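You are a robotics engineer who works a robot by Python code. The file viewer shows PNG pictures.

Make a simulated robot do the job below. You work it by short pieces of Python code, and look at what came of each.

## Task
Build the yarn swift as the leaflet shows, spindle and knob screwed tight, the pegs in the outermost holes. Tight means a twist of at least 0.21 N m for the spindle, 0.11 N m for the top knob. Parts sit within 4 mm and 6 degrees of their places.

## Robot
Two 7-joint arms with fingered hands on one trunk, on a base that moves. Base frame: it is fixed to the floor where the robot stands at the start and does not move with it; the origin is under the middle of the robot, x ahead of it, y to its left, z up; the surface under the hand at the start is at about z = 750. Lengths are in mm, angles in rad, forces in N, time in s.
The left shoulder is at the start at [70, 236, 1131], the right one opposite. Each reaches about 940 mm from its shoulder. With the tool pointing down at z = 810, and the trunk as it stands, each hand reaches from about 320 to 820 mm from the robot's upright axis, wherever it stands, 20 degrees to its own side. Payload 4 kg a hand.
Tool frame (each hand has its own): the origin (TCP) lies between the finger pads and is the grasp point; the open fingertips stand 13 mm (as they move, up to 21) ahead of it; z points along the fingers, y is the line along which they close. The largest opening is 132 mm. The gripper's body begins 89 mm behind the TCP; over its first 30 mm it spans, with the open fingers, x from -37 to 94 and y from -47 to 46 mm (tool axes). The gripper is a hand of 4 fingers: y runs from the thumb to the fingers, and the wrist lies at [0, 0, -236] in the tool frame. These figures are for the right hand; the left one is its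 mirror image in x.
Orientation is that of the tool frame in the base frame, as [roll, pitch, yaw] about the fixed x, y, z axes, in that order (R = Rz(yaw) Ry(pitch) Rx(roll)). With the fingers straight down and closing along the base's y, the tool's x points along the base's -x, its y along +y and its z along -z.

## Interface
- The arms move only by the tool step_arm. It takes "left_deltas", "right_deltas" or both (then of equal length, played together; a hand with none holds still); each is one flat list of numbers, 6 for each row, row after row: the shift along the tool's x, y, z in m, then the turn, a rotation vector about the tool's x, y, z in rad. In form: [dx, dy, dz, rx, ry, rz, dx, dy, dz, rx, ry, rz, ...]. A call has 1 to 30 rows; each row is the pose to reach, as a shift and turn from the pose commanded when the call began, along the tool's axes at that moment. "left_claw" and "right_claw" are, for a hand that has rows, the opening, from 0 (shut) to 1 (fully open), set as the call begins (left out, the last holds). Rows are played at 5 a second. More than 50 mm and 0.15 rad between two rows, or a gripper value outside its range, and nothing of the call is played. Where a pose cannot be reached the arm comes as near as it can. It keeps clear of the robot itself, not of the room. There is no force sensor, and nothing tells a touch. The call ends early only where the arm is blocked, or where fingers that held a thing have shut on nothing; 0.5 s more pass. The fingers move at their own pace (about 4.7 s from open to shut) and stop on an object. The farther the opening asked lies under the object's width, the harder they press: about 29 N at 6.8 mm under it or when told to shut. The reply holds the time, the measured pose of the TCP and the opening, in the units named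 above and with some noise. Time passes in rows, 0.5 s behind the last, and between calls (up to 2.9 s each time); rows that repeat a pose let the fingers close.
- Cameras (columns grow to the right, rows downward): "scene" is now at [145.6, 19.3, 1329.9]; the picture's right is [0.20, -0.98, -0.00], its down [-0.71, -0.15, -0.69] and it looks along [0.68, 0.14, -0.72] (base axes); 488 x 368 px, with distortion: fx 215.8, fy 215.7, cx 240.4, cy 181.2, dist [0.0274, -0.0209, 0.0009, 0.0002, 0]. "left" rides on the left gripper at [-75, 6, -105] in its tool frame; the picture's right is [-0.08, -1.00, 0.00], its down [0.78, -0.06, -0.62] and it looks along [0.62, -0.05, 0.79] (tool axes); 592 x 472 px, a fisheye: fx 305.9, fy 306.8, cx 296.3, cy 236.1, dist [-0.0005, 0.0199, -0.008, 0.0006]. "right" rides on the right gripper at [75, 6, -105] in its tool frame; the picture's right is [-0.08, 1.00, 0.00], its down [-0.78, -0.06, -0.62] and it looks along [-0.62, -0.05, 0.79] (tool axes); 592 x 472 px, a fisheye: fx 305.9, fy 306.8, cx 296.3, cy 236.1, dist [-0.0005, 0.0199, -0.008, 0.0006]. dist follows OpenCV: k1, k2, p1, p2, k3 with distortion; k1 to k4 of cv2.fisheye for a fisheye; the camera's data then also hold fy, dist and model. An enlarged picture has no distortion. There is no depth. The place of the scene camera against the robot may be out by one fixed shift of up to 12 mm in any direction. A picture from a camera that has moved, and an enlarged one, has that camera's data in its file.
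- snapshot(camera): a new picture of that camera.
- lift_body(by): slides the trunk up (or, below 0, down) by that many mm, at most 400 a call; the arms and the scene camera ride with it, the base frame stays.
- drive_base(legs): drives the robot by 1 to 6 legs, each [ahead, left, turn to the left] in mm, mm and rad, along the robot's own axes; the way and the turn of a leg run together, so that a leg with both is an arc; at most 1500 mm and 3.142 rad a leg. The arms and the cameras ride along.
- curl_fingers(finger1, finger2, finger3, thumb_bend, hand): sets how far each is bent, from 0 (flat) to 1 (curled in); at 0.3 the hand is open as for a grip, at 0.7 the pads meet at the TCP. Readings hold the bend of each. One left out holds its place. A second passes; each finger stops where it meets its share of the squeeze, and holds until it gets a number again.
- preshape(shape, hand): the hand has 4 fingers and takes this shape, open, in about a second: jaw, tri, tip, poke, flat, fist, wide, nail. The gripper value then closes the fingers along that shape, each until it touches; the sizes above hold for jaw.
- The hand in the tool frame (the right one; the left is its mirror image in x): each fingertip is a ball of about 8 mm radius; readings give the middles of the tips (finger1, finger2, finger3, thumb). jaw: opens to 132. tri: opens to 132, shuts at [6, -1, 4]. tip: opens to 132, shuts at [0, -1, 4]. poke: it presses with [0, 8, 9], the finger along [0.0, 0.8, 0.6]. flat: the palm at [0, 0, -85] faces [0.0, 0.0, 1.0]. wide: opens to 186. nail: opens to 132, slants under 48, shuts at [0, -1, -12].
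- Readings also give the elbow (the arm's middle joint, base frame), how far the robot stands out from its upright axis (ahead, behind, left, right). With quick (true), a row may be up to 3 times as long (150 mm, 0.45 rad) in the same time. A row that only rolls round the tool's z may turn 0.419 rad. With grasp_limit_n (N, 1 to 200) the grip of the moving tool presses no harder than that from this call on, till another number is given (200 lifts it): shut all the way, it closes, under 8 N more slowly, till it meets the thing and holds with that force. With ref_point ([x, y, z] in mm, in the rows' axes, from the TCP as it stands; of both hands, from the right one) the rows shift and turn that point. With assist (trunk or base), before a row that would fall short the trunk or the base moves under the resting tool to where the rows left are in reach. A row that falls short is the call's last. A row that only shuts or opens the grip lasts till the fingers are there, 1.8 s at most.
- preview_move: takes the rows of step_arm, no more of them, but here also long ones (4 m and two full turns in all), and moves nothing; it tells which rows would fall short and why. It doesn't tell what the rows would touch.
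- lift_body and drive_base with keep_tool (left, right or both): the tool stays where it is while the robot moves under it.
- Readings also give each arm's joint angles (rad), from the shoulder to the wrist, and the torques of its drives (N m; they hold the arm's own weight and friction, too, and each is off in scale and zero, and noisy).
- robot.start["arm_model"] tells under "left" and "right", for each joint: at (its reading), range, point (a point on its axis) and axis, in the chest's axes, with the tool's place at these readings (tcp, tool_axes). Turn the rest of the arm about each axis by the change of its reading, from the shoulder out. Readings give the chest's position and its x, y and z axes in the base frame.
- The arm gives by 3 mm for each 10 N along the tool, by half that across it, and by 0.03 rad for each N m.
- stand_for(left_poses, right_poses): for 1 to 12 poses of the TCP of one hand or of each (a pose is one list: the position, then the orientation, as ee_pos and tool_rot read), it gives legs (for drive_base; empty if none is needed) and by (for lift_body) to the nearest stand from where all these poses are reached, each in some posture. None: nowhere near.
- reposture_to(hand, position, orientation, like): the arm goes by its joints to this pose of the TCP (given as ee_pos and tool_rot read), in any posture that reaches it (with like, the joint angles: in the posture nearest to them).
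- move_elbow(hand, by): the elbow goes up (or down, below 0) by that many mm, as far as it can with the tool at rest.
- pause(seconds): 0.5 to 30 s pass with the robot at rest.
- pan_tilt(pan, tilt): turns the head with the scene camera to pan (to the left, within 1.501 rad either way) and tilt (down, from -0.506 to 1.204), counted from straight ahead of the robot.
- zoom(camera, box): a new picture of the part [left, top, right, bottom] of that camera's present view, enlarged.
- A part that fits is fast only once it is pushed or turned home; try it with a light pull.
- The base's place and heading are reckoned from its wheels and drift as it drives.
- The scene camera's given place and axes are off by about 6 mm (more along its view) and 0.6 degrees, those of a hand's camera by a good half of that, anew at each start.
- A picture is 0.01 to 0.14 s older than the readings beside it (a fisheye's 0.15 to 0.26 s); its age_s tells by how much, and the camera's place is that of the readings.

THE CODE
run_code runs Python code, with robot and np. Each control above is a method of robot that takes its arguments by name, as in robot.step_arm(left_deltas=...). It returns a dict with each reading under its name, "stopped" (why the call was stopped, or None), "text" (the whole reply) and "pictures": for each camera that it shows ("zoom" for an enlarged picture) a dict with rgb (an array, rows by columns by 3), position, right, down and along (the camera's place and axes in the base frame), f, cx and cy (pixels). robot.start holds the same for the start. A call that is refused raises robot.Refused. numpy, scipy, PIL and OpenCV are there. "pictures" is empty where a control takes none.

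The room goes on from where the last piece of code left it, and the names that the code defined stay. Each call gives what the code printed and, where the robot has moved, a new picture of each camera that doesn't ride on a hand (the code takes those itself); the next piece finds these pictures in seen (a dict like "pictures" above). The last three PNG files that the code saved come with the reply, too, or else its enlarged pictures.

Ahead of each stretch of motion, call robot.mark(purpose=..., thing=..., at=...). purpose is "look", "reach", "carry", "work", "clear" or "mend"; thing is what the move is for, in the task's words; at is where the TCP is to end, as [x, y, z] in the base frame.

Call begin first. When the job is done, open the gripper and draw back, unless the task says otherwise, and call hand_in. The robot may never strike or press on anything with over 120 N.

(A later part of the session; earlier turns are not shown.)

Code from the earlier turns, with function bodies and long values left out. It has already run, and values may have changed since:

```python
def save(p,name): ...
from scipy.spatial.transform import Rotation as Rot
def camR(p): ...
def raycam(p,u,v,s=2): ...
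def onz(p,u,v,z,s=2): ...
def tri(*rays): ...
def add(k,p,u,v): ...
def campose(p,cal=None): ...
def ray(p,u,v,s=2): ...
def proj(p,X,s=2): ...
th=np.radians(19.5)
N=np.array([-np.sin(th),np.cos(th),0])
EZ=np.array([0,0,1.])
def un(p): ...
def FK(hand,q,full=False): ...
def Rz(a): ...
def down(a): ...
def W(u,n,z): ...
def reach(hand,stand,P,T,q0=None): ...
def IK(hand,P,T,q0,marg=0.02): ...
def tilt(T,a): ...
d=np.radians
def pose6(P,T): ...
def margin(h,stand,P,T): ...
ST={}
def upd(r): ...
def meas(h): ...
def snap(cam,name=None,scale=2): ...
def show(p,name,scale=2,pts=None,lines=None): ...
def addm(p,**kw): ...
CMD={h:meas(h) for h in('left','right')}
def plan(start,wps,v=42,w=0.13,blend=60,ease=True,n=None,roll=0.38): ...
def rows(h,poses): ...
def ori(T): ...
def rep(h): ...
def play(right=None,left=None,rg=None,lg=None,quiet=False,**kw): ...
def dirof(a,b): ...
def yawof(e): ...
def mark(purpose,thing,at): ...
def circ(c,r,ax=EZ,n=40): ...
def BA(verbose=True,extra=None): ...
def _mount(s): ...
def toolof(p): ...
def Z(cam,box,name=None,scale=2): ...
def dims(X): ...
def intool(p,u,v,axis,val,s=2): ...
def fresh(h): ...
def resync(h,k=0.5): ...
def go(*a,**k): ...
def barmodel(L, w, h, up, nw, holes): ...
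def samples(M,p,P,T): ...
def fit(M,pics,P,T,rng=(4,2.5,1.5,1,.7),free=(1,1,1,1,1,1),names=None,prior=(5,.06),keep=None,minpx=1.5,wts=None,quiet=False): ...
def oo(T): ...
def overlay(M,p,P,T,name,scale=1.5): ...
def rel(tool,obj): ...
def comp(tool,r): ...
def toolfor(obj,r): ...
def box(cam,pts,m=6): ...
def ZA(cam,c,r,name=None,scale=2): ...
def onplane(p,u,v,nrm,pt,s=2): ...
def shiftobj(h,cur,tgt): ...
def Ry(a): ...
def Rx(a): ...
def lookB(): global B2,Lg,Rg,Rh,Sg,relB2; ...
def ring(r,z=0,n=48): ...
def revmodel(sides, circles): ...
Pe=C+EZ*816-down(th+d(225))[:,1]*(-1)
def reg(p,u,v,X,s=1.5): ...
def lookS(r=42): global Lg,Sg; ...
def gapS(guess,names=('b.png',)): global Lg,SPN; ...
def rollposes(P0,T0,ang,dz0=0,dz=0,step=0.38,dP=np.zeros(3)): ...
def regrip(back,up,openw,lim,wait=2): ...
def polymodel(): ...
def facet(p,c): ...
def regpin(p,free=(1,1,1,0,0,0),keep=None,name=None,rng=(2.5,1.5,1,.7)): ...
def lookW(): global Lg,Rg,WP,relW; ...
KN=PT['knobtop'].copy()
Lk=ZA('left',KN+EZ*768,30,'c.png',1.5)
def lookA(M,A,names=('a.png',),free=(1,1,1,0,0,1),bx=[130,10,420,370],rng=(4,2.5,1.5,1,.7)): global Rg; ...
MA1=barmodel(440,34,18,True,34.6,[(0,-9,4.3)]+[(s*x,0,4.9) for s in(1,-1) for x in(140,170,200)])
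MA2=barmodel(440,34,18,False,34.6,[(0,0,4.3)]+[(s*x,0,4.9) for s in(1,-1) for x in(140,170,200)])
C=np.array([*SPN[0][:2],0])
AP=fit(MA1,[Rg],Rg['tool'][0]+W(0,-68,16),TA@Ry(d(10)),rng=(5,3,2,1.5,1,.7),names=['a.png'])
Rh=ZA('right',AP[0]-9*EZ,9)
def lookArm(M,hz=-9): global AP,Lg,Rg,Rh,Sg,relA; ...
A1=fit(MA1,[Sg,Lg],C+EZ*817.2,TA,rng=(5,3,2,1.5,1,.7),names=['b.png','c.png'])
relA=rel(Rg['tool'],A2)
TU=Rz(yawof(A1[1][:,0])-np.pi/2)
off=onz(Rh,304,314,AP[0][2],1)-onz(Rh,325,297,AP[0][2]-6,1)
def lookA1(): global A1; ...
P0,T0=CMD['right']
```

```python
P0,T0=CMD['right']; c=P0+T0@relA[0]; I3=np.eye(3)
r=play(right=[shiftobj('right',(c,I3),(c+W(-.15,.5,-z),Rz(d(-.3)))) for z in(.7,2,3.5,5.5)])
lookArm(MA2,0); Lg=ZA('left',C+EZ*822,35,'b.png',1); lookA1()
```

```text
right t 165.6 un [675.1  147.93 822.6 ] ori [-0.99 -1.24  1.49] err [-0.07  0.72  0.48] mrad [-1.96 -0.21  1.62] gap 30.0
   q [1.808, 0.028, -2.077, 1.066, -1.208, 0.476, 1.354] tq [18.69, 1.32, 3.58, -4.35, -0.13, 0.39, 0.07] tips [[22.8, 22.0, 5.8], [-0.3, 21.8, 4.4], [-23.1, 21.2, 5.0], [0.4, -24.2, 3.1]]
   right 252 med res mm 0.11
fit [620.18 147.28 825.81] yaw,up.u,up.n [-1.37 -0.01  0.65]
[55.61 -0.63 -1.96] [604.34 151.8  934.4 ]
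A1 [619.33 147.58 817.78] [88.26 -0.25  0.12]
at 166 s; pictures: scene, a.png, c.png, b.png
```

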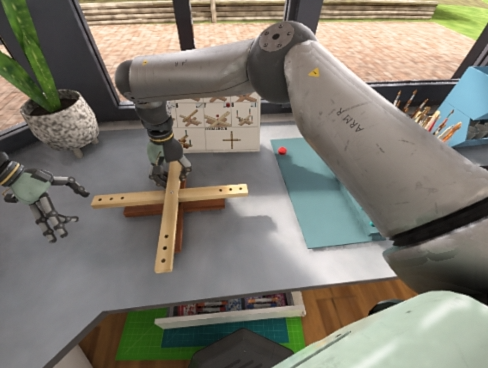

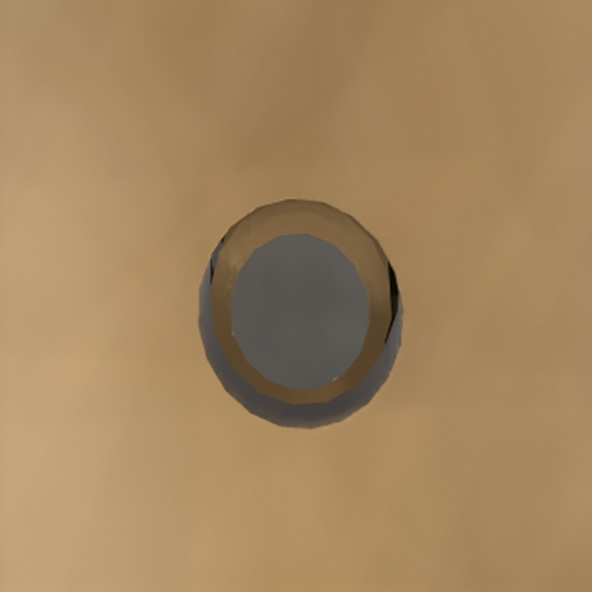

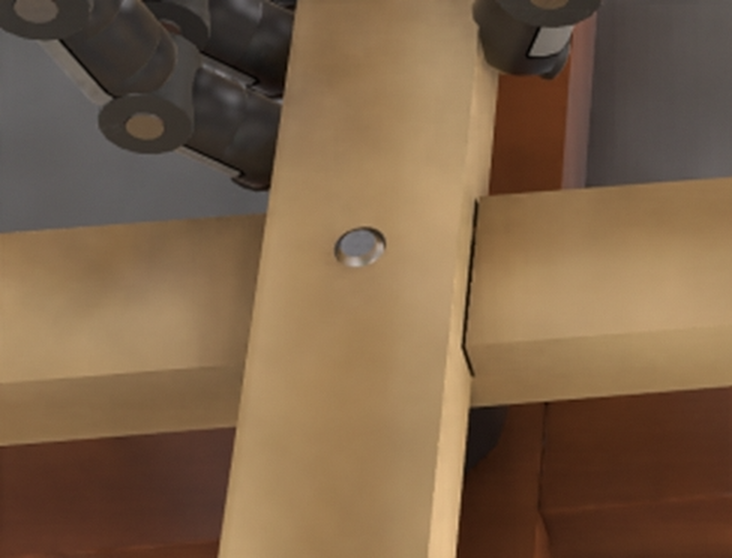

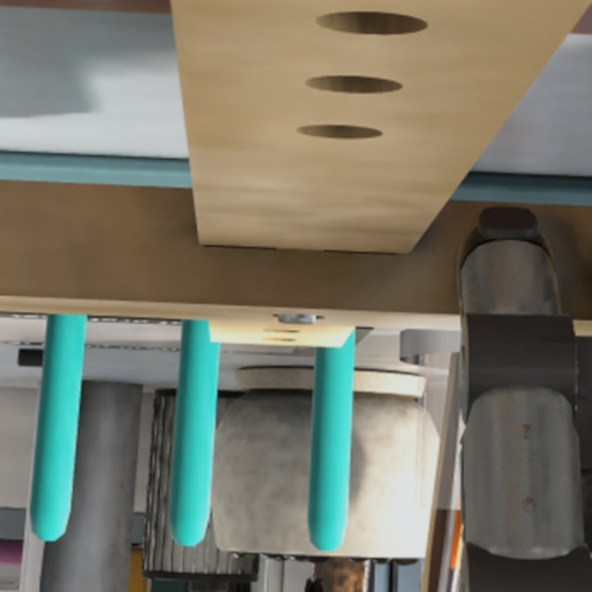

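```python
P0,T0=CMD['right']
r=play(right=[(P0+W(0,-.2,-z),T0) for z in(1,2.5,4)]); lookArm(MA2,0)
if abs(oo(AP[1])[1])<1.2:
    P0,T0=CMD['right']; piv=P0+T0@np.array([0,0,5]); ps=[]
    for a,z in((0,2),(0,4),(1,5.5),(2.5,7),(3,8)):
        R=Rot.from_rotvec(-TU[:,1]*d(a)).as_matrix(); ps.append((piv+R@(P0-piv)-EZ*z,R@T0))
    mark('work','upper arm',ps[-1][0]); r=play(right=ps); lookArm(MA2,0)
Lg=ZA('left',C+EZ*822,35,'b.png',1); lookA1()
```

```text
right t 166.5 un [675.43 146.75 816.4 ] ori [-0.83 -1.35  1.6 ] err [ 0.25 -0.25 -1.72] mrad [0.08 1.75 4.58] gap 30.1
   q [1.798, 0.026, -2.08, 1.059, -1.203, 0.473, 1.351] tq [19.75, 1.82, 3.57, -4.86, -0.01, 0.13, 0.09] tips [[22.8, 22.0, 5.8], [-0.3, 21.8, 4.4], [-23.1, 21.2, 5.0], [0.4, -24.2, 3.1]]
   right 253 med res mm 0.11
fit [619.97 146.66 819.46] yaw,up.u,up.n [-1.14  0.09 -0.01]
[55.47 -0.79 -2.01] [604.02 151.5  927.99]
right t 168.0 un [675.74 147.92 812.7 ] ori [-1.09  1.24  1.79] err [0.82 0.91 2.58] mrad [ 4.53  9.03 -1.31] gap 30.1
   q [1.808, 0.044, -2.087, 1.127, -1.164, 0.415, 1.41] tq [16.95, 0.0, 2.55, -3.98, 0.04, 0.32, 0.0] tips [[23.0, 21.4, 5.2], [-0.3, 21.8, 4.4], [-23.1, 21.2, 5.0], [0.4, -24.2, 3.1]]
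   right 289 med res mm 0.10
fit [620.34 147.51 815.95] yaw,up.u,up.n [-1.26  1.24  0.36]
[54.28 -0.96 -5.32] [598.83 152.39 920.43]
A1 [619.24 148.3  817.48] [88.71  0.59  0.05]
at 168 s; pictures: scene, a.png, c.png, b.png
```

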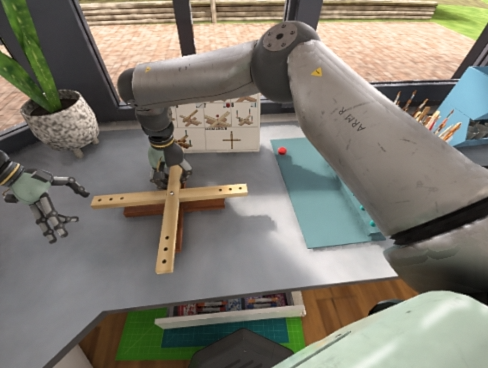

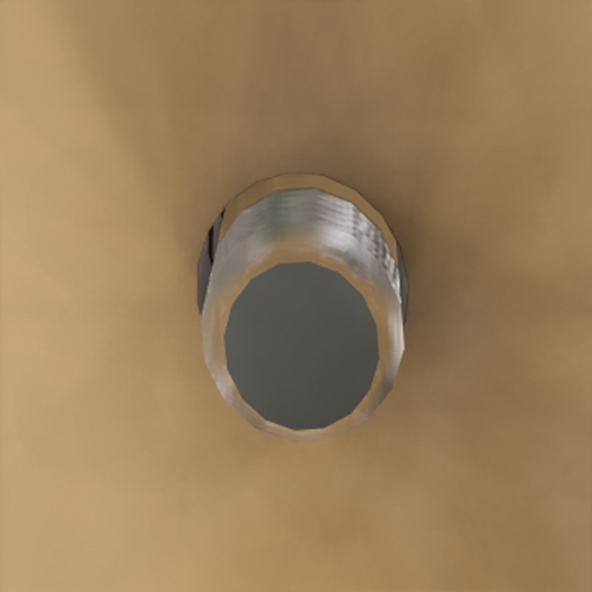

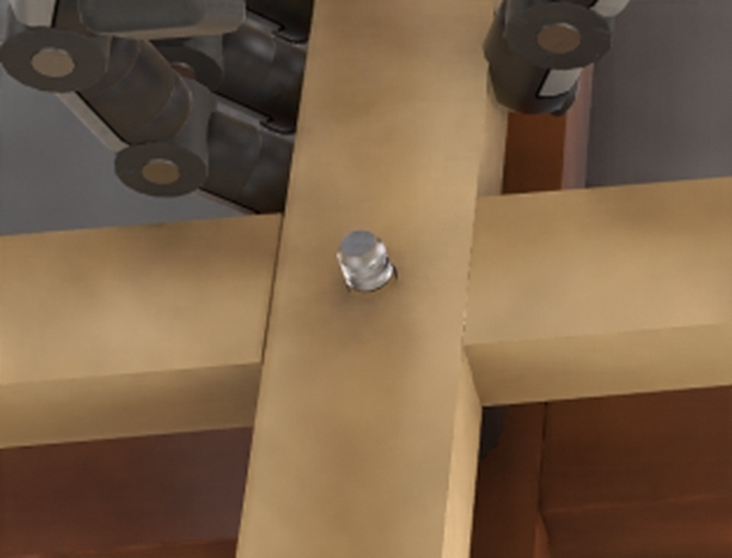

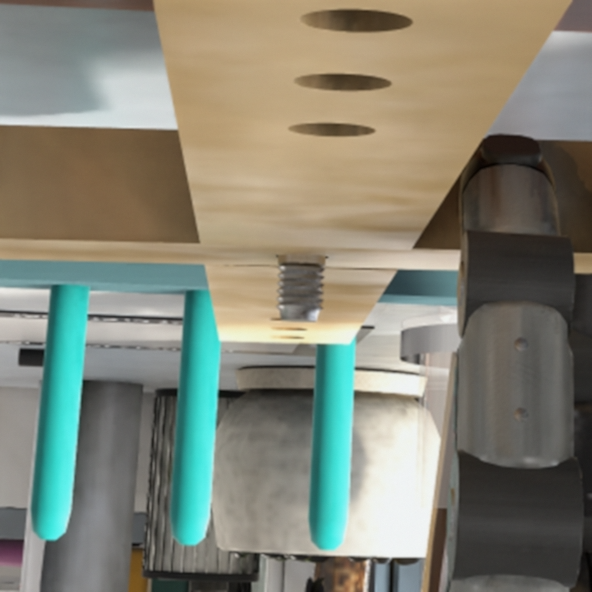

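```python
o=campose(Lk)[0]; nk=dirof(o,KN); sk=np.cross(EZ,nk)
for uv in((385,371),(478,373),(352,396),(515,402),(350,470),(526,477),(380,500),(497,505)):
    q=onplane(Lk,*uv,nk,KN,1.5); print(np.array([(q-KN)@sk,q[2]]))
P0,T0=CMD['right']; Tk=down(th+d(105))
mark('clear','upper arm',P0+W(0,-25,70))
r=play(right=[(P0+EZ*2,T0),(P0+EZ*3,T0),(P0+EZ*3,T0)]+plan((P0+EZ*3,T0),[(P0+EZ*45,T0),(P0+W(0,-25,70),down(th+d(12)))],v=30,blend=20),rg=70)
mark('reach','top knob',KN+EZ*773)
upd(robot.preshape(shape='tip',hand='right'))
r=go(right=[(KN+W(-45,10,860),down(th+d(98))),(KN+EZ*830,Tk),(KN+EZ*803,Tk)],rg=46,w=.145,n=16,blend=30)
Rg=ZA('right',KN+EZ*780,48,'a.png',1.5)
Sg=ZA('scene',C+EZ*805,230,'b.png',2); lookA1()
```

```text
[ -9.08 755.89]
[  7.81 755.91]
[-15.36 760.56]
[ 14.12 760.98]
[-16.4  773.87]
[ 15.17 774.24]
[-11.23 779.05]
[  9.69 779.31]
right t 170.1 un [675.77 122.55 881.2 ] ori [11.82  0.14 -0.12] err [0.85 0.54 1.08] mrad [-2.12 -2.49 -3.19] gap 68.8
   q [1.948, 0.082, -2.098, 1.183, -1.246, 0.532, 1.157] tq [18.51, 1.93, 3.27, -4.65, -0.14, 0.07, 0.06] tips [[23.3, 41.7, 5.0], [0.1, 43.8, 5.0], [-22.7, 42.8, 5.7], [-0.8, -43.8, 3.0]]
right t 175.3 un [ 820.85 -244.85  803.8 ] ori [104.75  -0.13  -0.09] err [1.74 0.84 0.8 ] mrad [-1.63  2.25 -4.34] gap 46.4
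   q [1.761, 0.532, -2.337, 0.756, -1.203, 0.595, -1.285] tq [19.78, -2.93, 1.4, -5.41, -0.03, 0.2, -0.05] tips [[23.4, 101.2, -10.6], [-0.5, 30.6, 5.0], [-23.1, 102.1, -11.9], [-0.3, -32.5, 4.9]]
A1 [618.99 148.19 817.68] [88.72 -0.3   0.09]
at 175 s; pictures: scene, a.png, b.png
```

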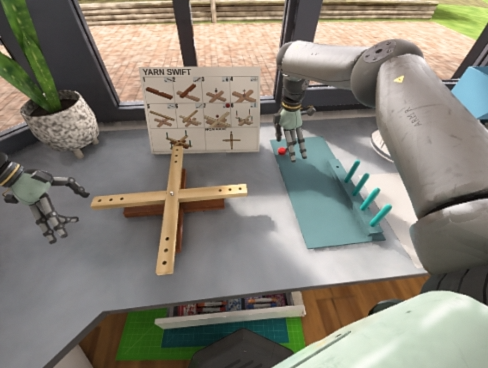

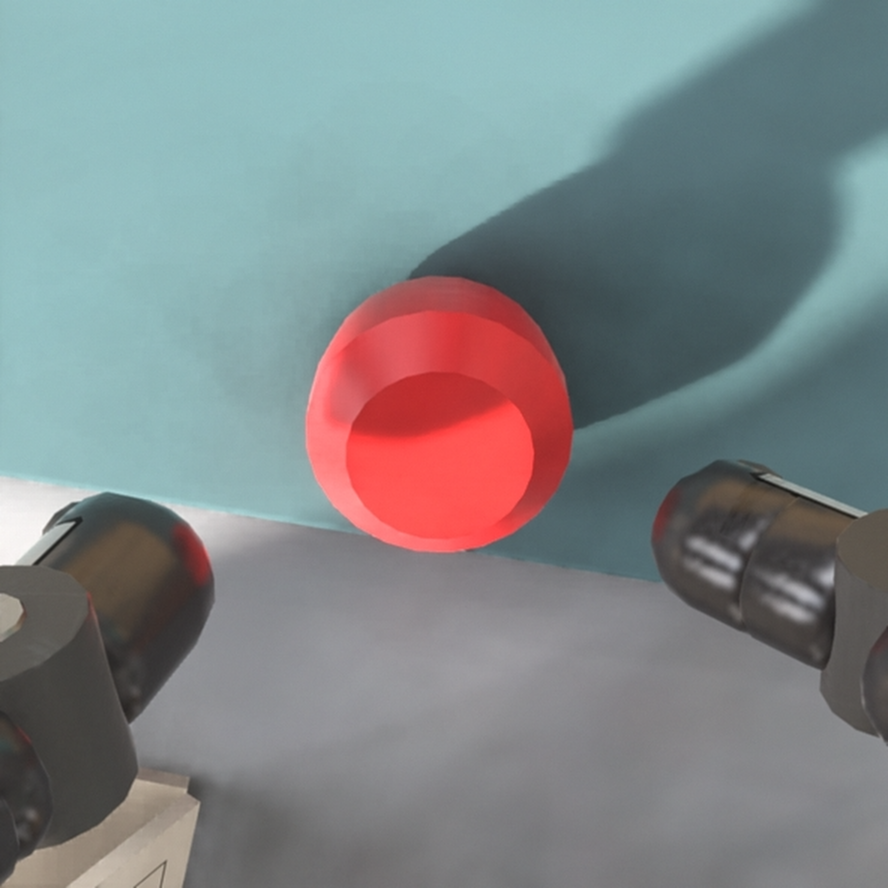

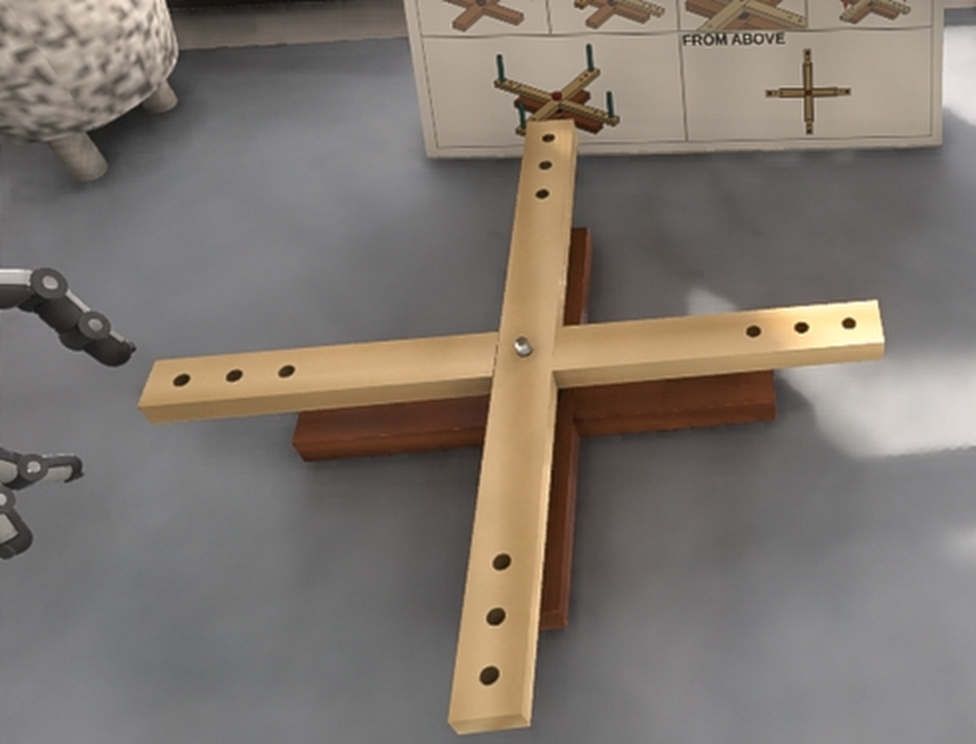

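```python
MK=revmodel([(8.5,0,14.8,5),(14.8,5,15.9,18),(15.9,18,10.5,23)],[(10.5,23,'all'),(15.9,18,'all'),(14.8,5,'near')])
k0=onz(Rg,440,456,779,1.5)-EZ*23
K=fit(MK,[Rg],k0,Rz(th),free=(1,1,0,0,0,0),rng=(1.5,1,.7)); print(un(Rg['tool'][0]))
P0,T0=CMD['right']; Pt=K[0]+EZ*17+T0[:,1]*.8; e=Pt-Rg['tool'][0]; print(un(e)); P1=P0+e*[.5,.5,1]
r=go(right=[(P1,T0)],v=12,rg=40)
Rg=ZA('right',meas('right')[0]-EZ*3,42)
K=fit(MK,[Rg],Rg['tool'][0]-EZ*17,Rz(th),free=(1,1,0,0,0,0),rng=(3,2,1.5,1,.7),names=['a.png']); print(rel(Rg['tool'],K)[0],un(Rg['tool'][0]))
Lg=ZA('left',KN+EZ*775,50,'b.png',1)
```

```text
right 150 med res mm 0.18
fit [ 819.99 -246.76  756.  ] yaw,up.u,up.n [0. 0. 0.]
[ 819.9  -245.96  803.19]
[ -0.68  -1.   -30.19]
right t 176.6 un [ 817.78 -245.14  773.5 ] ori [104.75  -0.24  -0.12] err [-0.99  1.05  0.69] mrad [-2.15  4.18 -4.34] gap 40.4
   q [1.684, 0.541, -2.262, 0.726, -1.197, 0.534, -1.304] tq [20.02, -1.18, 1.97, -5.58, -0.1, 0.03, 0.01] tips [[22.8, 100.0, -9.7], [0.2, 28.0, 5.3], [-23.2, 101.5, -11.4], [0.3, -29.5, 4.7]]
   right 154 med res mm 0.17
fit [ 817.99 -247.09  754.77] yaw,up.u,up.n [0. 0. 0.]
[ 0.97 -0.12 17.  ] [ 817.67 -246.1   771.77]
at 177 s; pictures: scene, a.png, b.png
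```

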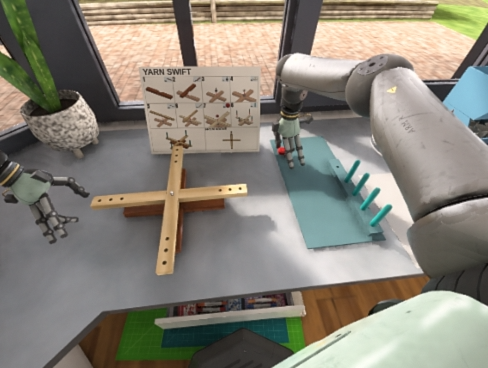

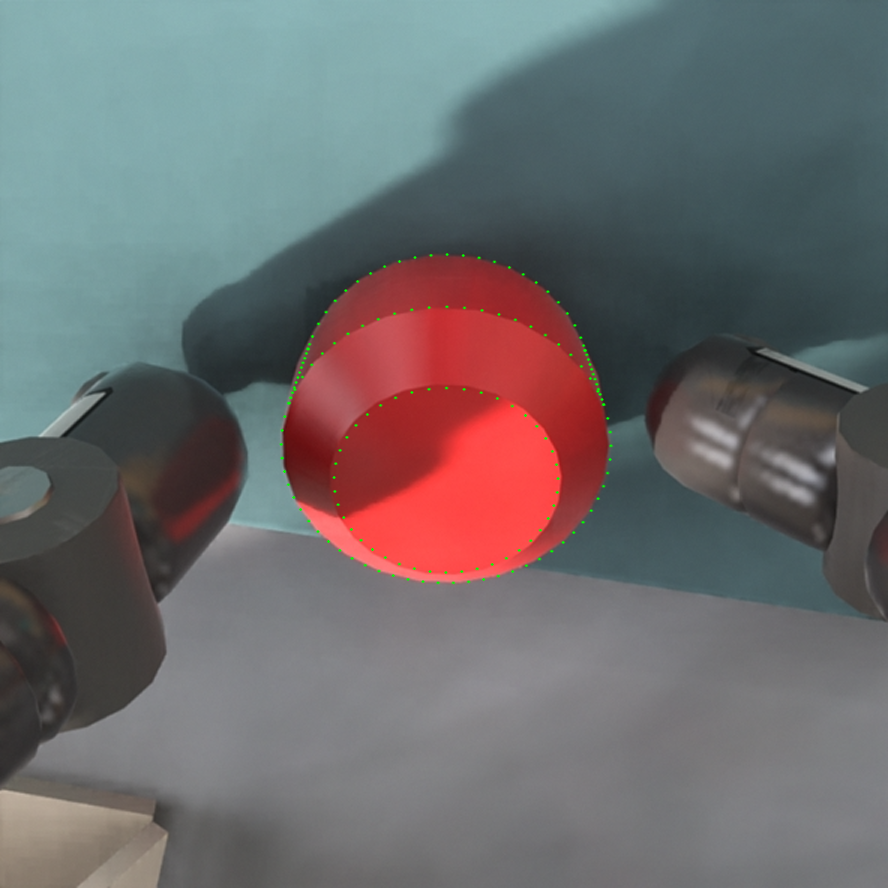

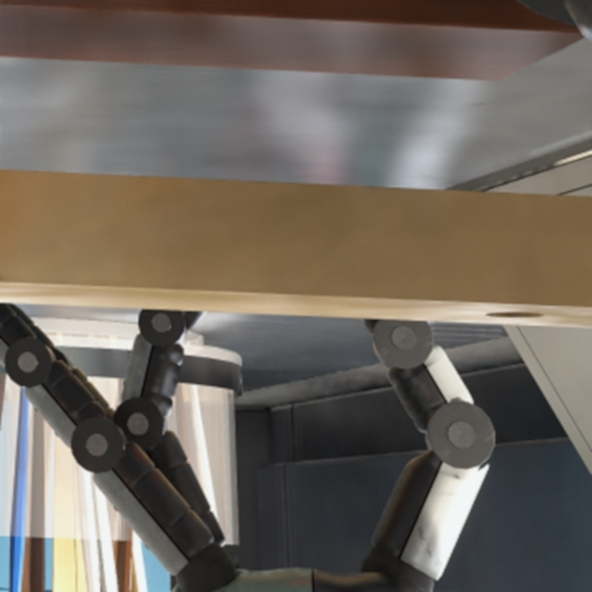

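```python
P0,T0=CMD['right']; P1=P0+T0@np.array([.7,.6,0])
r=play(right=[(P1,T0)]*3,rg=0,grasp_limit_n=16)
Rg=ZA('right',meas('right')[0]-EZ*3,42)
K=fit(MK,[Rg],Rg['tool'][0]-EZ*17,Rz(th),free=(1,1,0,0,0,0),rng=(3,2,1.5,1,.7)); relK=rel(Rg['tool'],K); print(relK[0])
assert 22<ST['right_finger_gap']<34 and abs(relK[0][0])<2.5
Te=down(th+d(225)); Pe=C+EZ*850.5+Te[:,1]*.8
mark('carry','top knob',C+EZ*842)
r=go(right=[(P1+EZ*45,T0),(W(745,-170,870),down(th+d(135))),(Pe+EZ*20,Te),(Pe,Te)],w=.145,blend=30)
def lookK(names=('a.png','b.png','c.png'),free=(1,1,1,1,1,0)):
    global Rg,Lg,Sg,K
    Rg=ZA('right',C+EZ*835,42); Lg=ZA('left',C+EZ*835,35); Sg=ZA('scene',C+EZ*830,50)
    K=fit(MK,[Rg,Lg,Sg],*comp(Rg['tool'],relK),free=free,rng=(3,2,1.5,1,.7),names=list(names)); print(un(K[0]-C),rel(Rg['tool'],K)[0])
lookK()
```

```text
right t 178.4 un [ 818.11 -245.68  773.6 ] ori [104.75  -0.13  -0.09] err [-0.25  1.34  0.79] mrad [-1.63  2.25 -4.34] gap 26.0
   q [1.684, 0.541, -2.265, 0.724, -1.196, 0.538, -1.306] tq [19.3, -1.28, 1.79, -5.14, -0.11, 0.05, 0.06] tips [[23.5, 83.9, 1.6], [-0.4, 21.1, 5.0], [-23.8, 85.8, -0.4], [-0.6, -23.2, 4.0]]
   right 134 med res mm 0.19
fit [ 817.44 -243.73  754.78] yaw,up.u,up.n [0. 0. 0.]
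[-3.11 -0.28 16.99]
Traceback (most recent call last):
  File "code93", line 6, in <module>
    assert 22<ST['right_finger_gap']<34 and abs(relK[0][0])<2.5
           ^^^^^^^^^^^^^^^^^^^^^^^^^^^^^^^^^^^^^^^^^^^^^^^^^^^^
AssertionError
at 178 s; pictures: scene, 724_zoom.png
```

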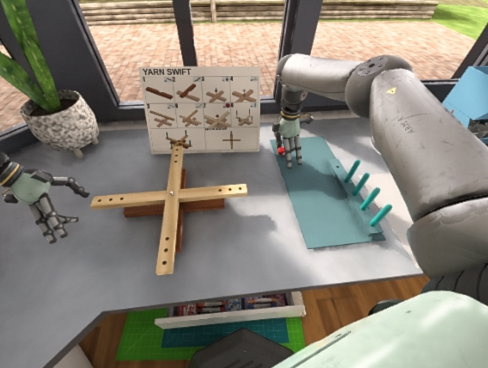

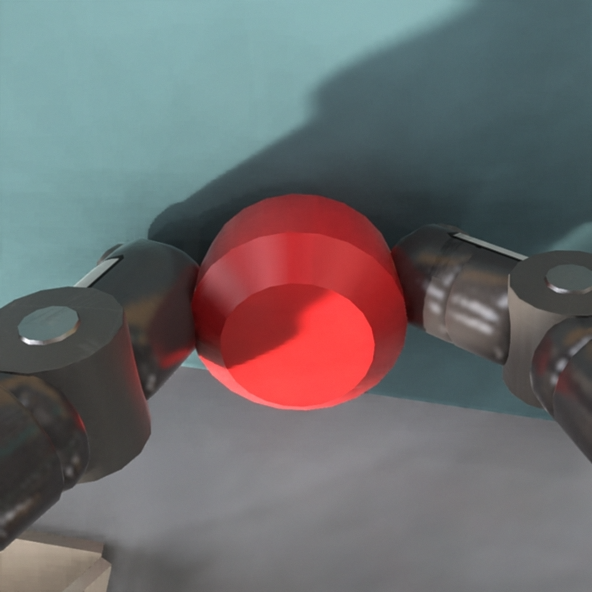

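```python
MK=revmodel([(8.5,0,14.8,5),(14.8,5,15.9,18),(15.9,18,10.7,23)],[(10.75,23,'all'),(15.85,18,'all'),(14.8,5,'near')])
Rg=ZA('right',meas('right')[0]-EZ*3,30); Sg=ZA('scene',KN+EZ*770,45,'b.png')
K=fit(MK,[Rg],*K,free=(1,1,1,1,1,0),rng=(2,1.5,1,.7,.5),names=['a.png'],prior=(10,.3)); print(rel(Rg['tool'],K))
for z in(15,16,17,18):
    k=fit(MK,[Rg],np.array([*K[0][:2],Rg['tool'][0][2]-z]),K[1],free=(1,1,0,1,1,0),rng=(3,2,1.5,1,.7,.5),prior=(10,.3)); print(z,rel(Rg['tool'],(k[0]+12*k[1][:,2],k[1]))[0])
```

```text
right 154 med res mm 0.06
fit [ 817.68 -245.27  757.6 ] yaw,up.u,up.n [-0.    1.01  0.57]
(array([-1.54, -0.11, 14.17]), array([[ 0.26, -0.97, -0.  ],
       [-0.97, -0.26, -0.02],
       [ 0.02,  0.01, -1.  ]]))
   right 152 med res mm 0.10
fit [ 817.46 -244.64  756.78] yaw,up.u,up.n [0.   1.26 0.18]
15 [-2.12 -0.29  2.99]
   right 149 med res mm 0.12
fit [ 816.98 -243.88  755.78] yaw,up.u,up.n [ 0.01  1.99 -0.23]
16 [-2.86 -0.14  4.  ]
   right 131 med res mm 0.10
fit [ 816.89 -243.84  754.78] yaw,up.u,up.n [-0.02  1.85  0.86]
17 [-3.17 -0.11  4.99]
   right 113 med res mm 0.12
fit [ 816.38 -242.95  753.78] yaw,up.u,up.n [0.01 2.56 0.23]
18 [-4.    0.05  6.  ]
at 178 s; pictures: b.png, a.png
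```

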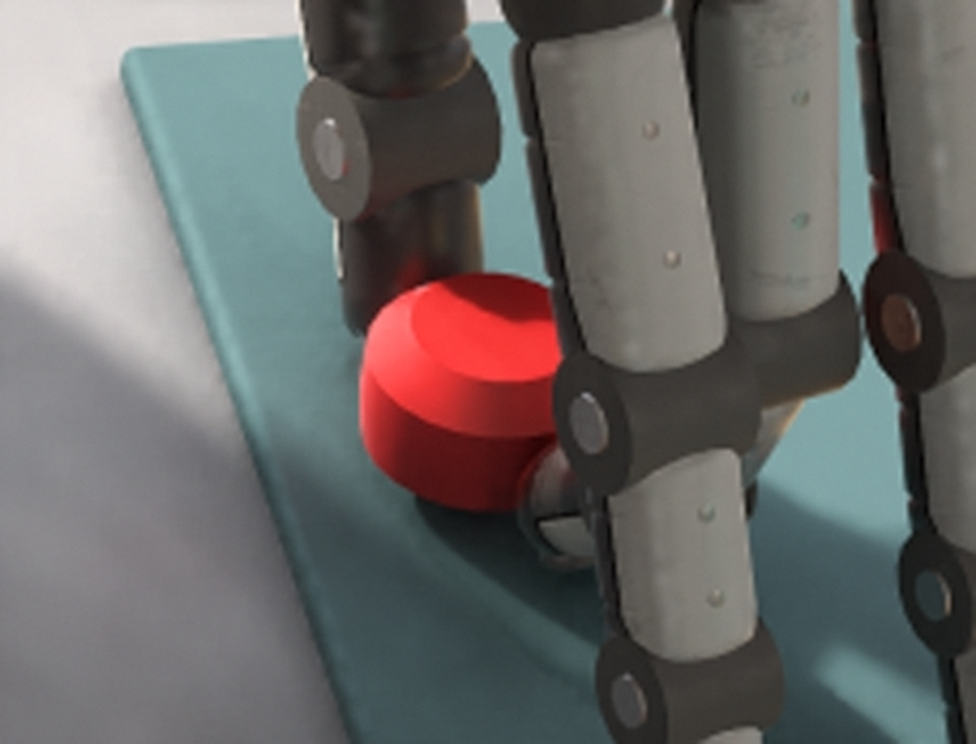

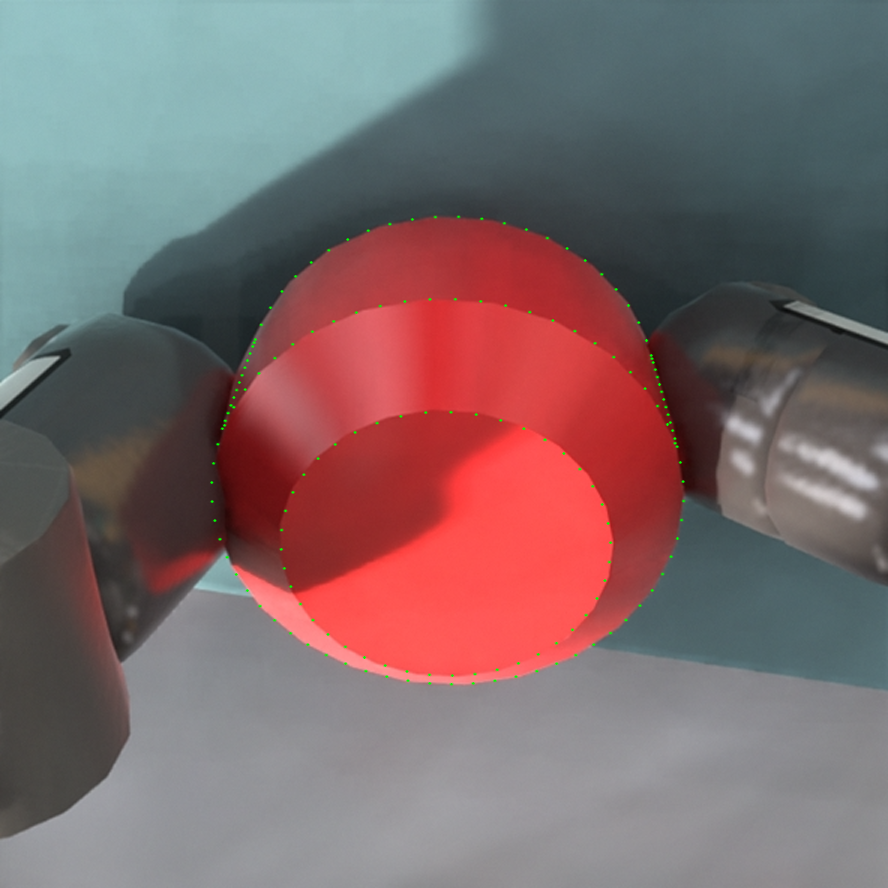

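```python
relK=rel(Rg['tool'],K); P1,T0=CMD['right']
Te=down(th+d(225)); Pe=C+EZ*835-Te@relK[0]
mark('carry','top knob',C+EZ*840)
r=go(right=[(P1+EZ*45,T0),(W(745,-170,870),down(th+d(135))),(Pe+EZ*20,Te),(Pe,Te)],w=.145,blend=30)
def lookK(names=('a.png','b.png','c.png'),free=(1,1,1,1,1,0)):
    global Rg,Lg,Sg,K
    Rg=ZA('right',C+EZ*832,42); Lg=ZA('left',C+EZ*835,35); Sg=ZA('scene',C+EZ*830,50)
    K=fit(MK,[Rg],*comp(Rg['tool'],relK),free=free,rng=(3,2,1.5,1,.7,.5),prior=(10,.3)); print(un(K[0]-C),rel(Rg['tool'],K)[0])
    for p,n in zip((Rg,Lg,Sg),names):
        if n: show(p,n,1.5)
lookK()
```

```text
right t 182.6 un [620.96 148.12 849.6 ] ori [-134.93   -0.11    0.02] err [ 0.47 -0.4   0.43] mrad [0.42 1.83 1.26] gap 26.0
   q [1.96, 0.056, -2.126, 1.372, -1.11, 0.485, -2.334] tq [18.22, 2.79, 3.7, -4.75, -0.04, -0.01, 0.11] tips [[23.5, 83.9, 1.6], [-0.4, 21.1, 5.0], [-23.3, 84.2, 1.5], [-0.6, -23.2, 4.0]]
   right 149 med res mm 0.06
fit [618.86 147.66 833.93] yaw,up.u,up.n [120.32  -0.91   0.57]
[ -0.46   0.16 833.93] [-1.78 -0.15 14.63]
at 183 s; pictures: scene, a.png, b.png, c.png
```

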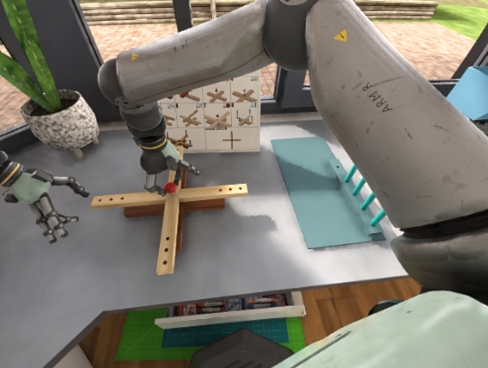

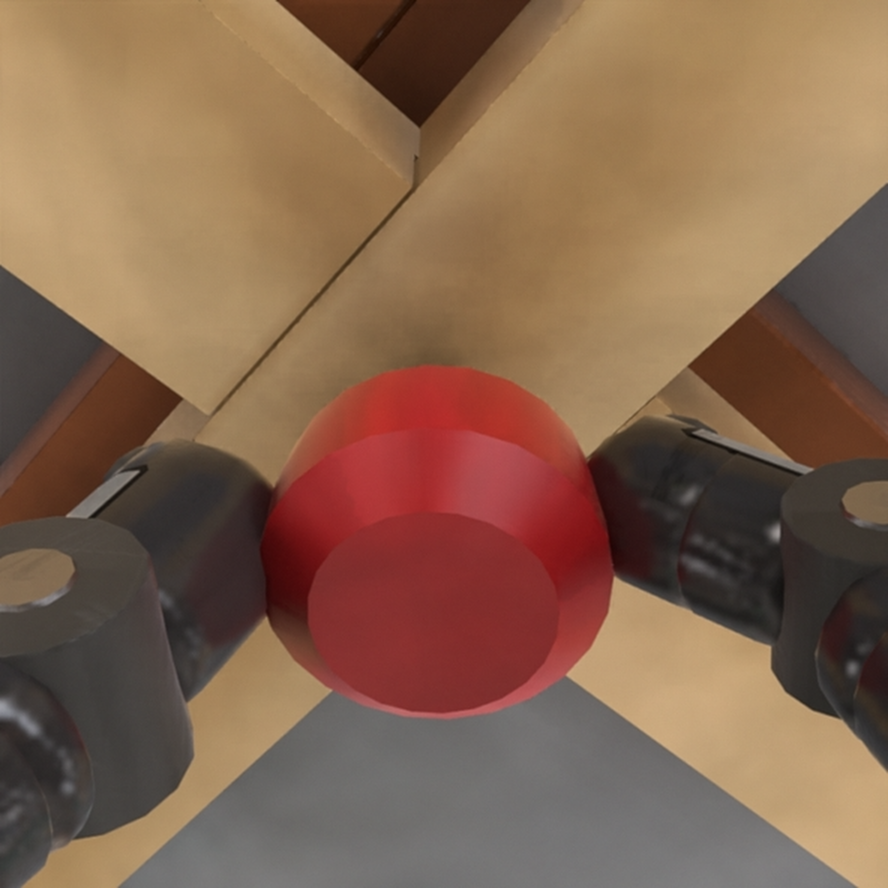

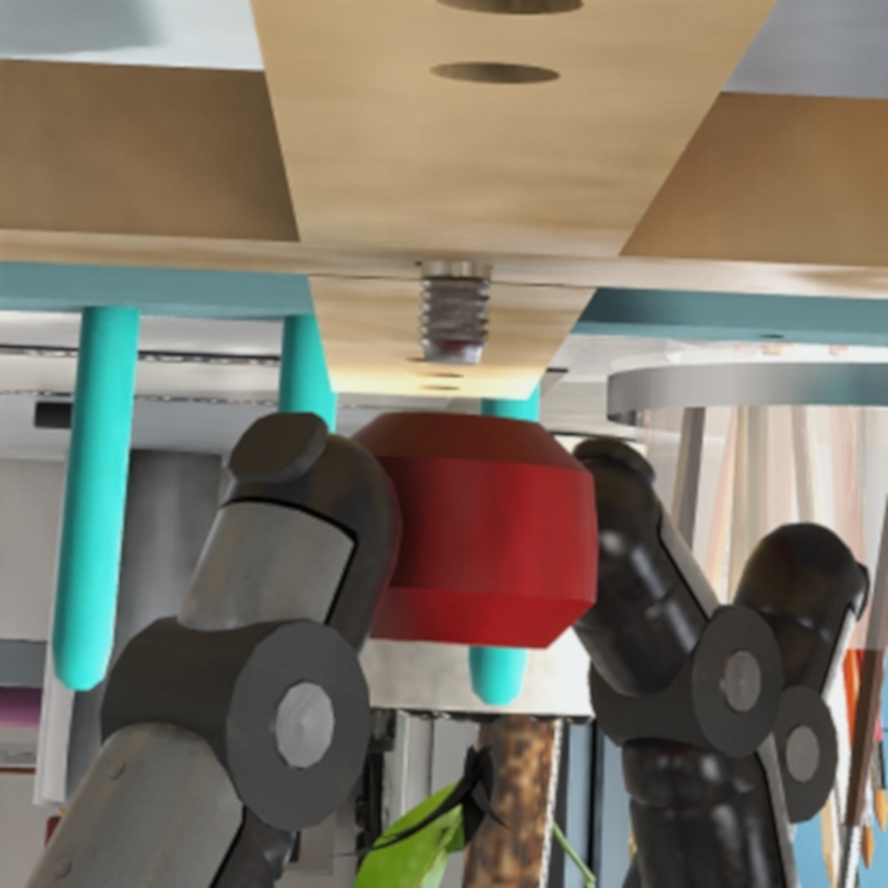

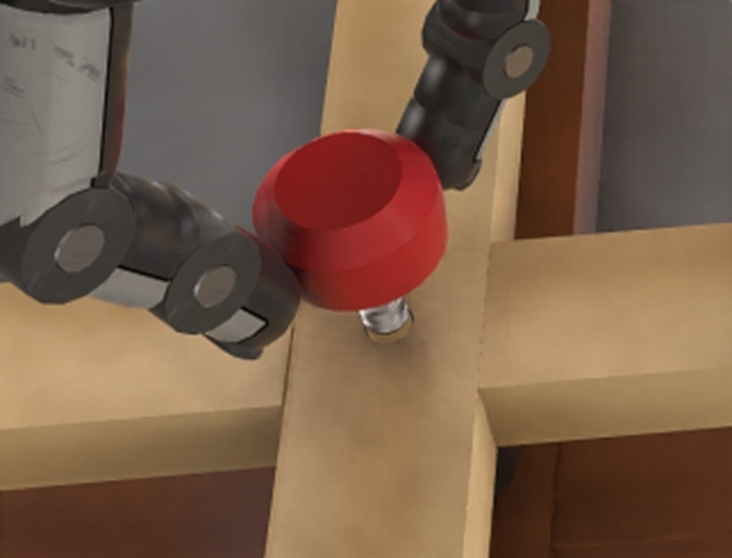

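```python
MT=revmodel([(3.9,44.5,3.9,53)],[(3,55.2,'near'),(4,46,'near'),(4.4,45.2,'near')])
def regT(p,free,keep=None):
    b=fit(MT,[p],C+EZ*772.2,Rz(th),free=free,rng=(1.5,1,.7),quiet=True,prior=(1,.1),keep=keep); e=C+EZ*772.2-b[0]; p['position']=np.array(p['position'])+e; print(p['cam'],'shift',un(e))
def jointK(names=(None,'b.png','c.png')):
    global K
    K=fit(MK,[Lg,Sg],*K,free=(1,1,1,1,1,0),rng=(2,1.5,1,.7,.5),prior=(10,.3),names=list(names[1:])); print('bottom-pin',un(K[0]-C-EZ*827.4))
print(reg(Lg,454,363,C+EZ*827.4)); regT(Sg,(1,1,1,0,0,0),keep=lambda j,X,uv:X[:,2]<50); print(proj(Sg,C+EZ*817.4,1.5))
jointK()
for uv in((413,190),(213,414)): print(un(onz(Rg,*uv,817.4,1.5)-C))
```

```text
[ 0.03  0.06 -0.78]
scene shift [-0.59 -1.   -0.38]
[383.66 313.94]
   left 97 med res mm 0.10
   scene 137 med res mm 0.12
fit [619.11 146.55 833.24] yaw,up.u,up.n [120.31  -1.3    0.3 ]
bottom-pin [-0.22 -0.95  5.84]
[ 15.    16.91 817.4 ]
[-18.14  17.58 817.4 ]
at 183 s; pictures: b.png, c.png
```

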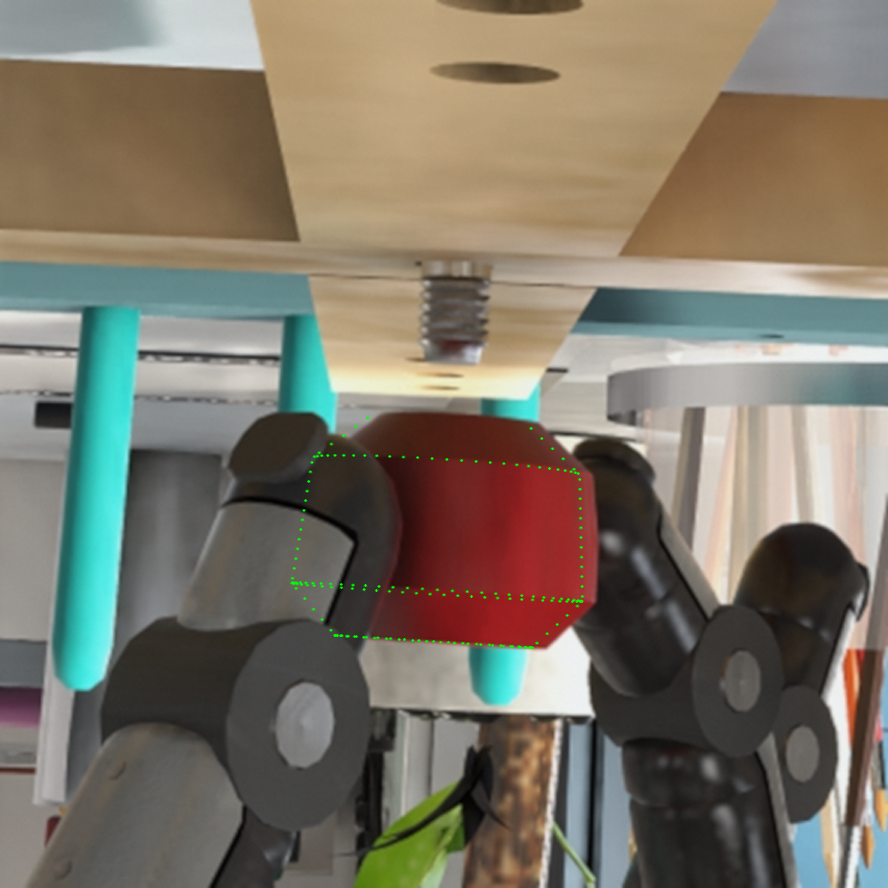

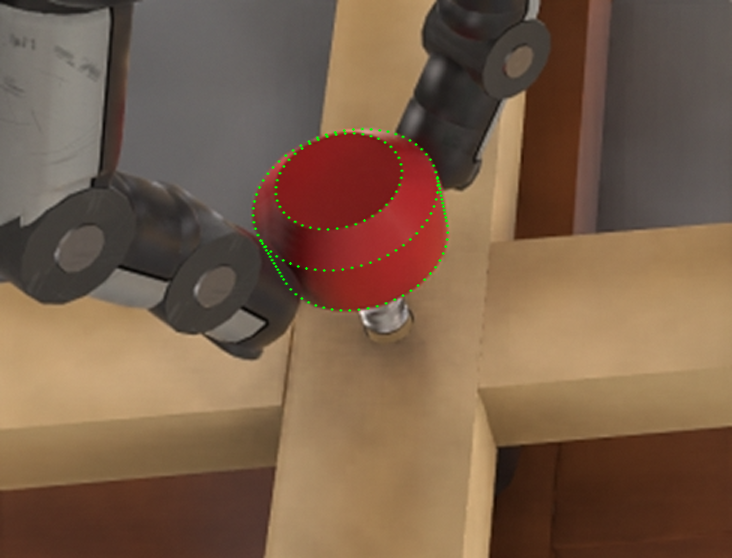

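```python
print(reg(Sg,388.5,323,C+EZ*817.4))
K=(C+W(.8,-.5,833.2),K[1]); jointK((None,'b.png',None))
```

```text
[1.26 0.68 1.21]
   left 110 med res mm 0.10
   scene 135 med res mm 0.12
fit [620.97 147.54 833.35] yaw,up.u,up.n [120.32  -0.93   0.4 ]
bottom-pin [1.64 0.04 5.95]
at 183 s; pictures: b.png
```

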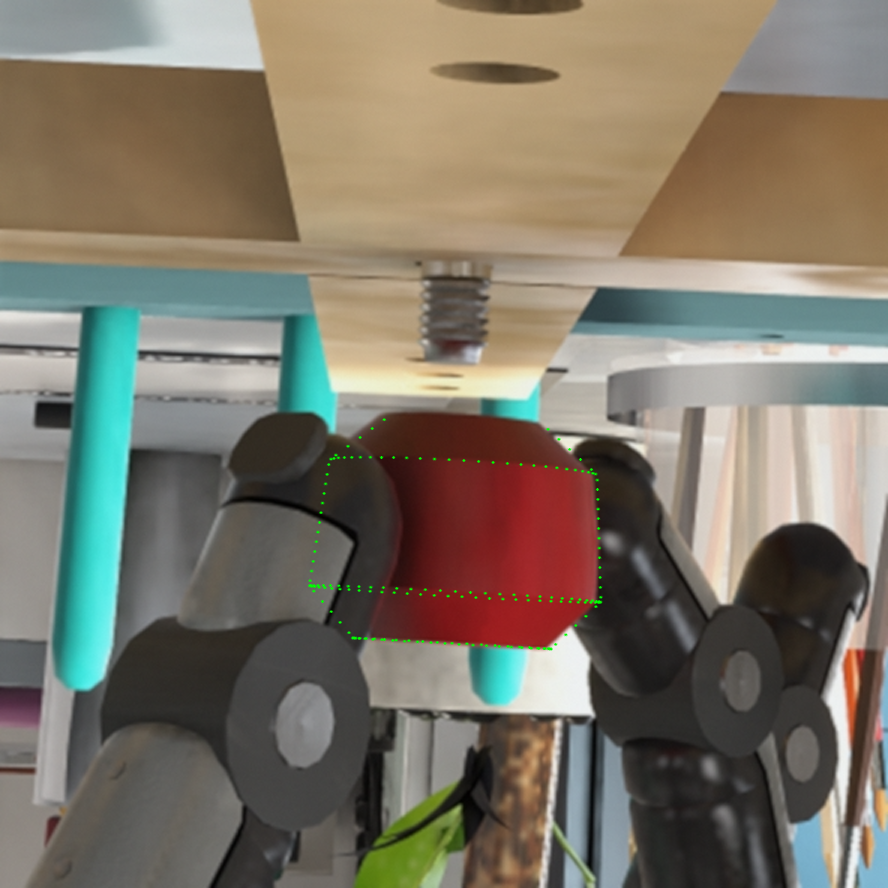

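```python
relK=(np.array([-1.75,-.15,14.6]),relK[1])
P0,T0=CMD['right']
r=play(right=[(P0+W(-.8,.3,-z),T0) for z in(2,4,5)])
lookK((None,'b.png','c.png'))
```

```text
right t 183.8 un [620.13 149.36 845.3 ] ori [-134.99   -0.11    0.02] err [0.43 0.55 1.13] mrad [0.42 1.83 0.26] gap 26.0
   q [1.951, 0.054, -2.126, 1.374, -1.107, 0.476, -2.328] tq [18.41, 2.38, 2.83, -4.64, -0.06, 0.06, 0.08] tips [[23.5, 83.9, 1.6], [-0.4, 21.1, 5.0], [-23.3, 84.2, 1.5], [-0.6, -23.2, 4.0]]
   right 147 med res mm 0.07
fit [618.68 149.24 830.22] yaw,up.u,up.n [120.2   -1.09   0.59]
[ -0.65   1.74 830.22] [-1.69 -0.14 14.55]
at 184 s; pictures: scene, b.png, c.png
```

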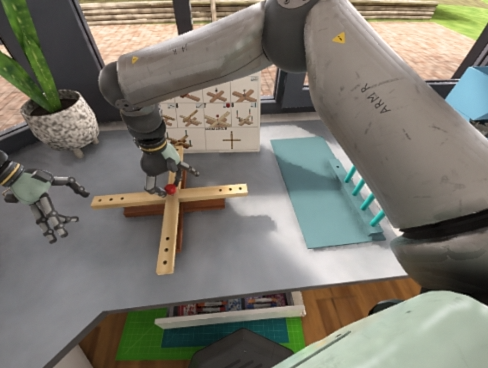

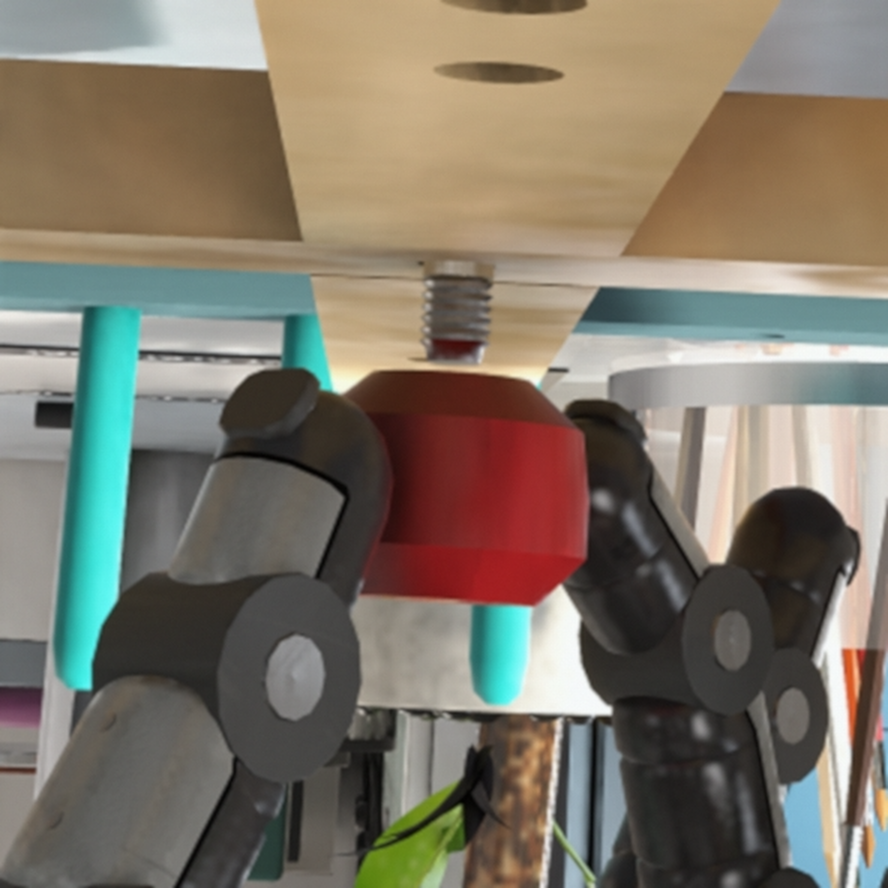

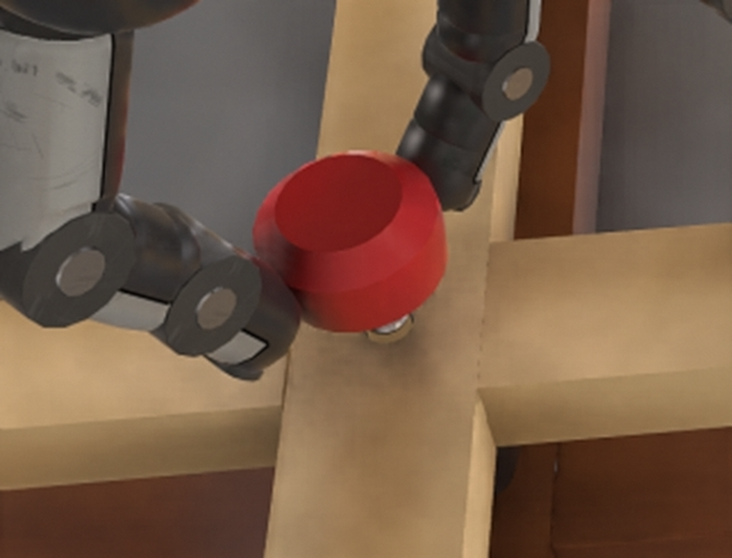

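```python
print(reg(Lg,457,363,C+EZ*827.4),reg(Sg,388.5,322,C+EZ*817.4))
K=(C+W(-.5,.8,828.7),K[1]); jointK((None,None,None))
print(un(onplane(Lg,451,375,N,C,1.5)-C))
```

```text
[-0.39  0.05 -0.62] [ 0.67 -0.17  0.5 ]
   left 104 med res mm 0.12
   scene 135 med res mm 0.11
fit [619.42 148.48 829.03] yaw,up.u,up.n [120.2   -1.01   0.19]
bottom-pin [0.1  0.98 1.63]
[ -0.6   0.  828.7]
at 184 s; pictures: none, as the robot has not moved
```

```python
P0,T0=CMD['right']
r=play(right=[(P0+W(.1,-.7,-z),T0) for z in(.7,2.5,4,5)])
lookK((None,'b.png','c.png'))
```

```text
right t 184.9 un [619.92 148.17 838.  ] ori [-134.99   -0.19    0.1 ] err [ 0.12  0.06 -1.17] mrad [1.83 3.25 0.26] gap 26.0
   q [1.943, 0.056, -2.129, 1.377, -1.1, 0.468, -2.325] tq [18.31, 2.2, 3.73, -4.57, -0.17, 0.19, 0.03] tips [[23.5, 83.9, 1.6], [-0.4, 21.1, 5.0], [-23.3, 84.2, 1.5], [-0.6, -23.2, 4.0]]
   right 151 med res mm 0.07
fit [618.87 147.96 824.38] yaw,up.u,up.n [120.27  -1.41  -0.11]
[ -0.46   0.46 824.38] [-1.47 -0.21 14.57]
at 185 s; pictures: scene, b.png, c.png
```

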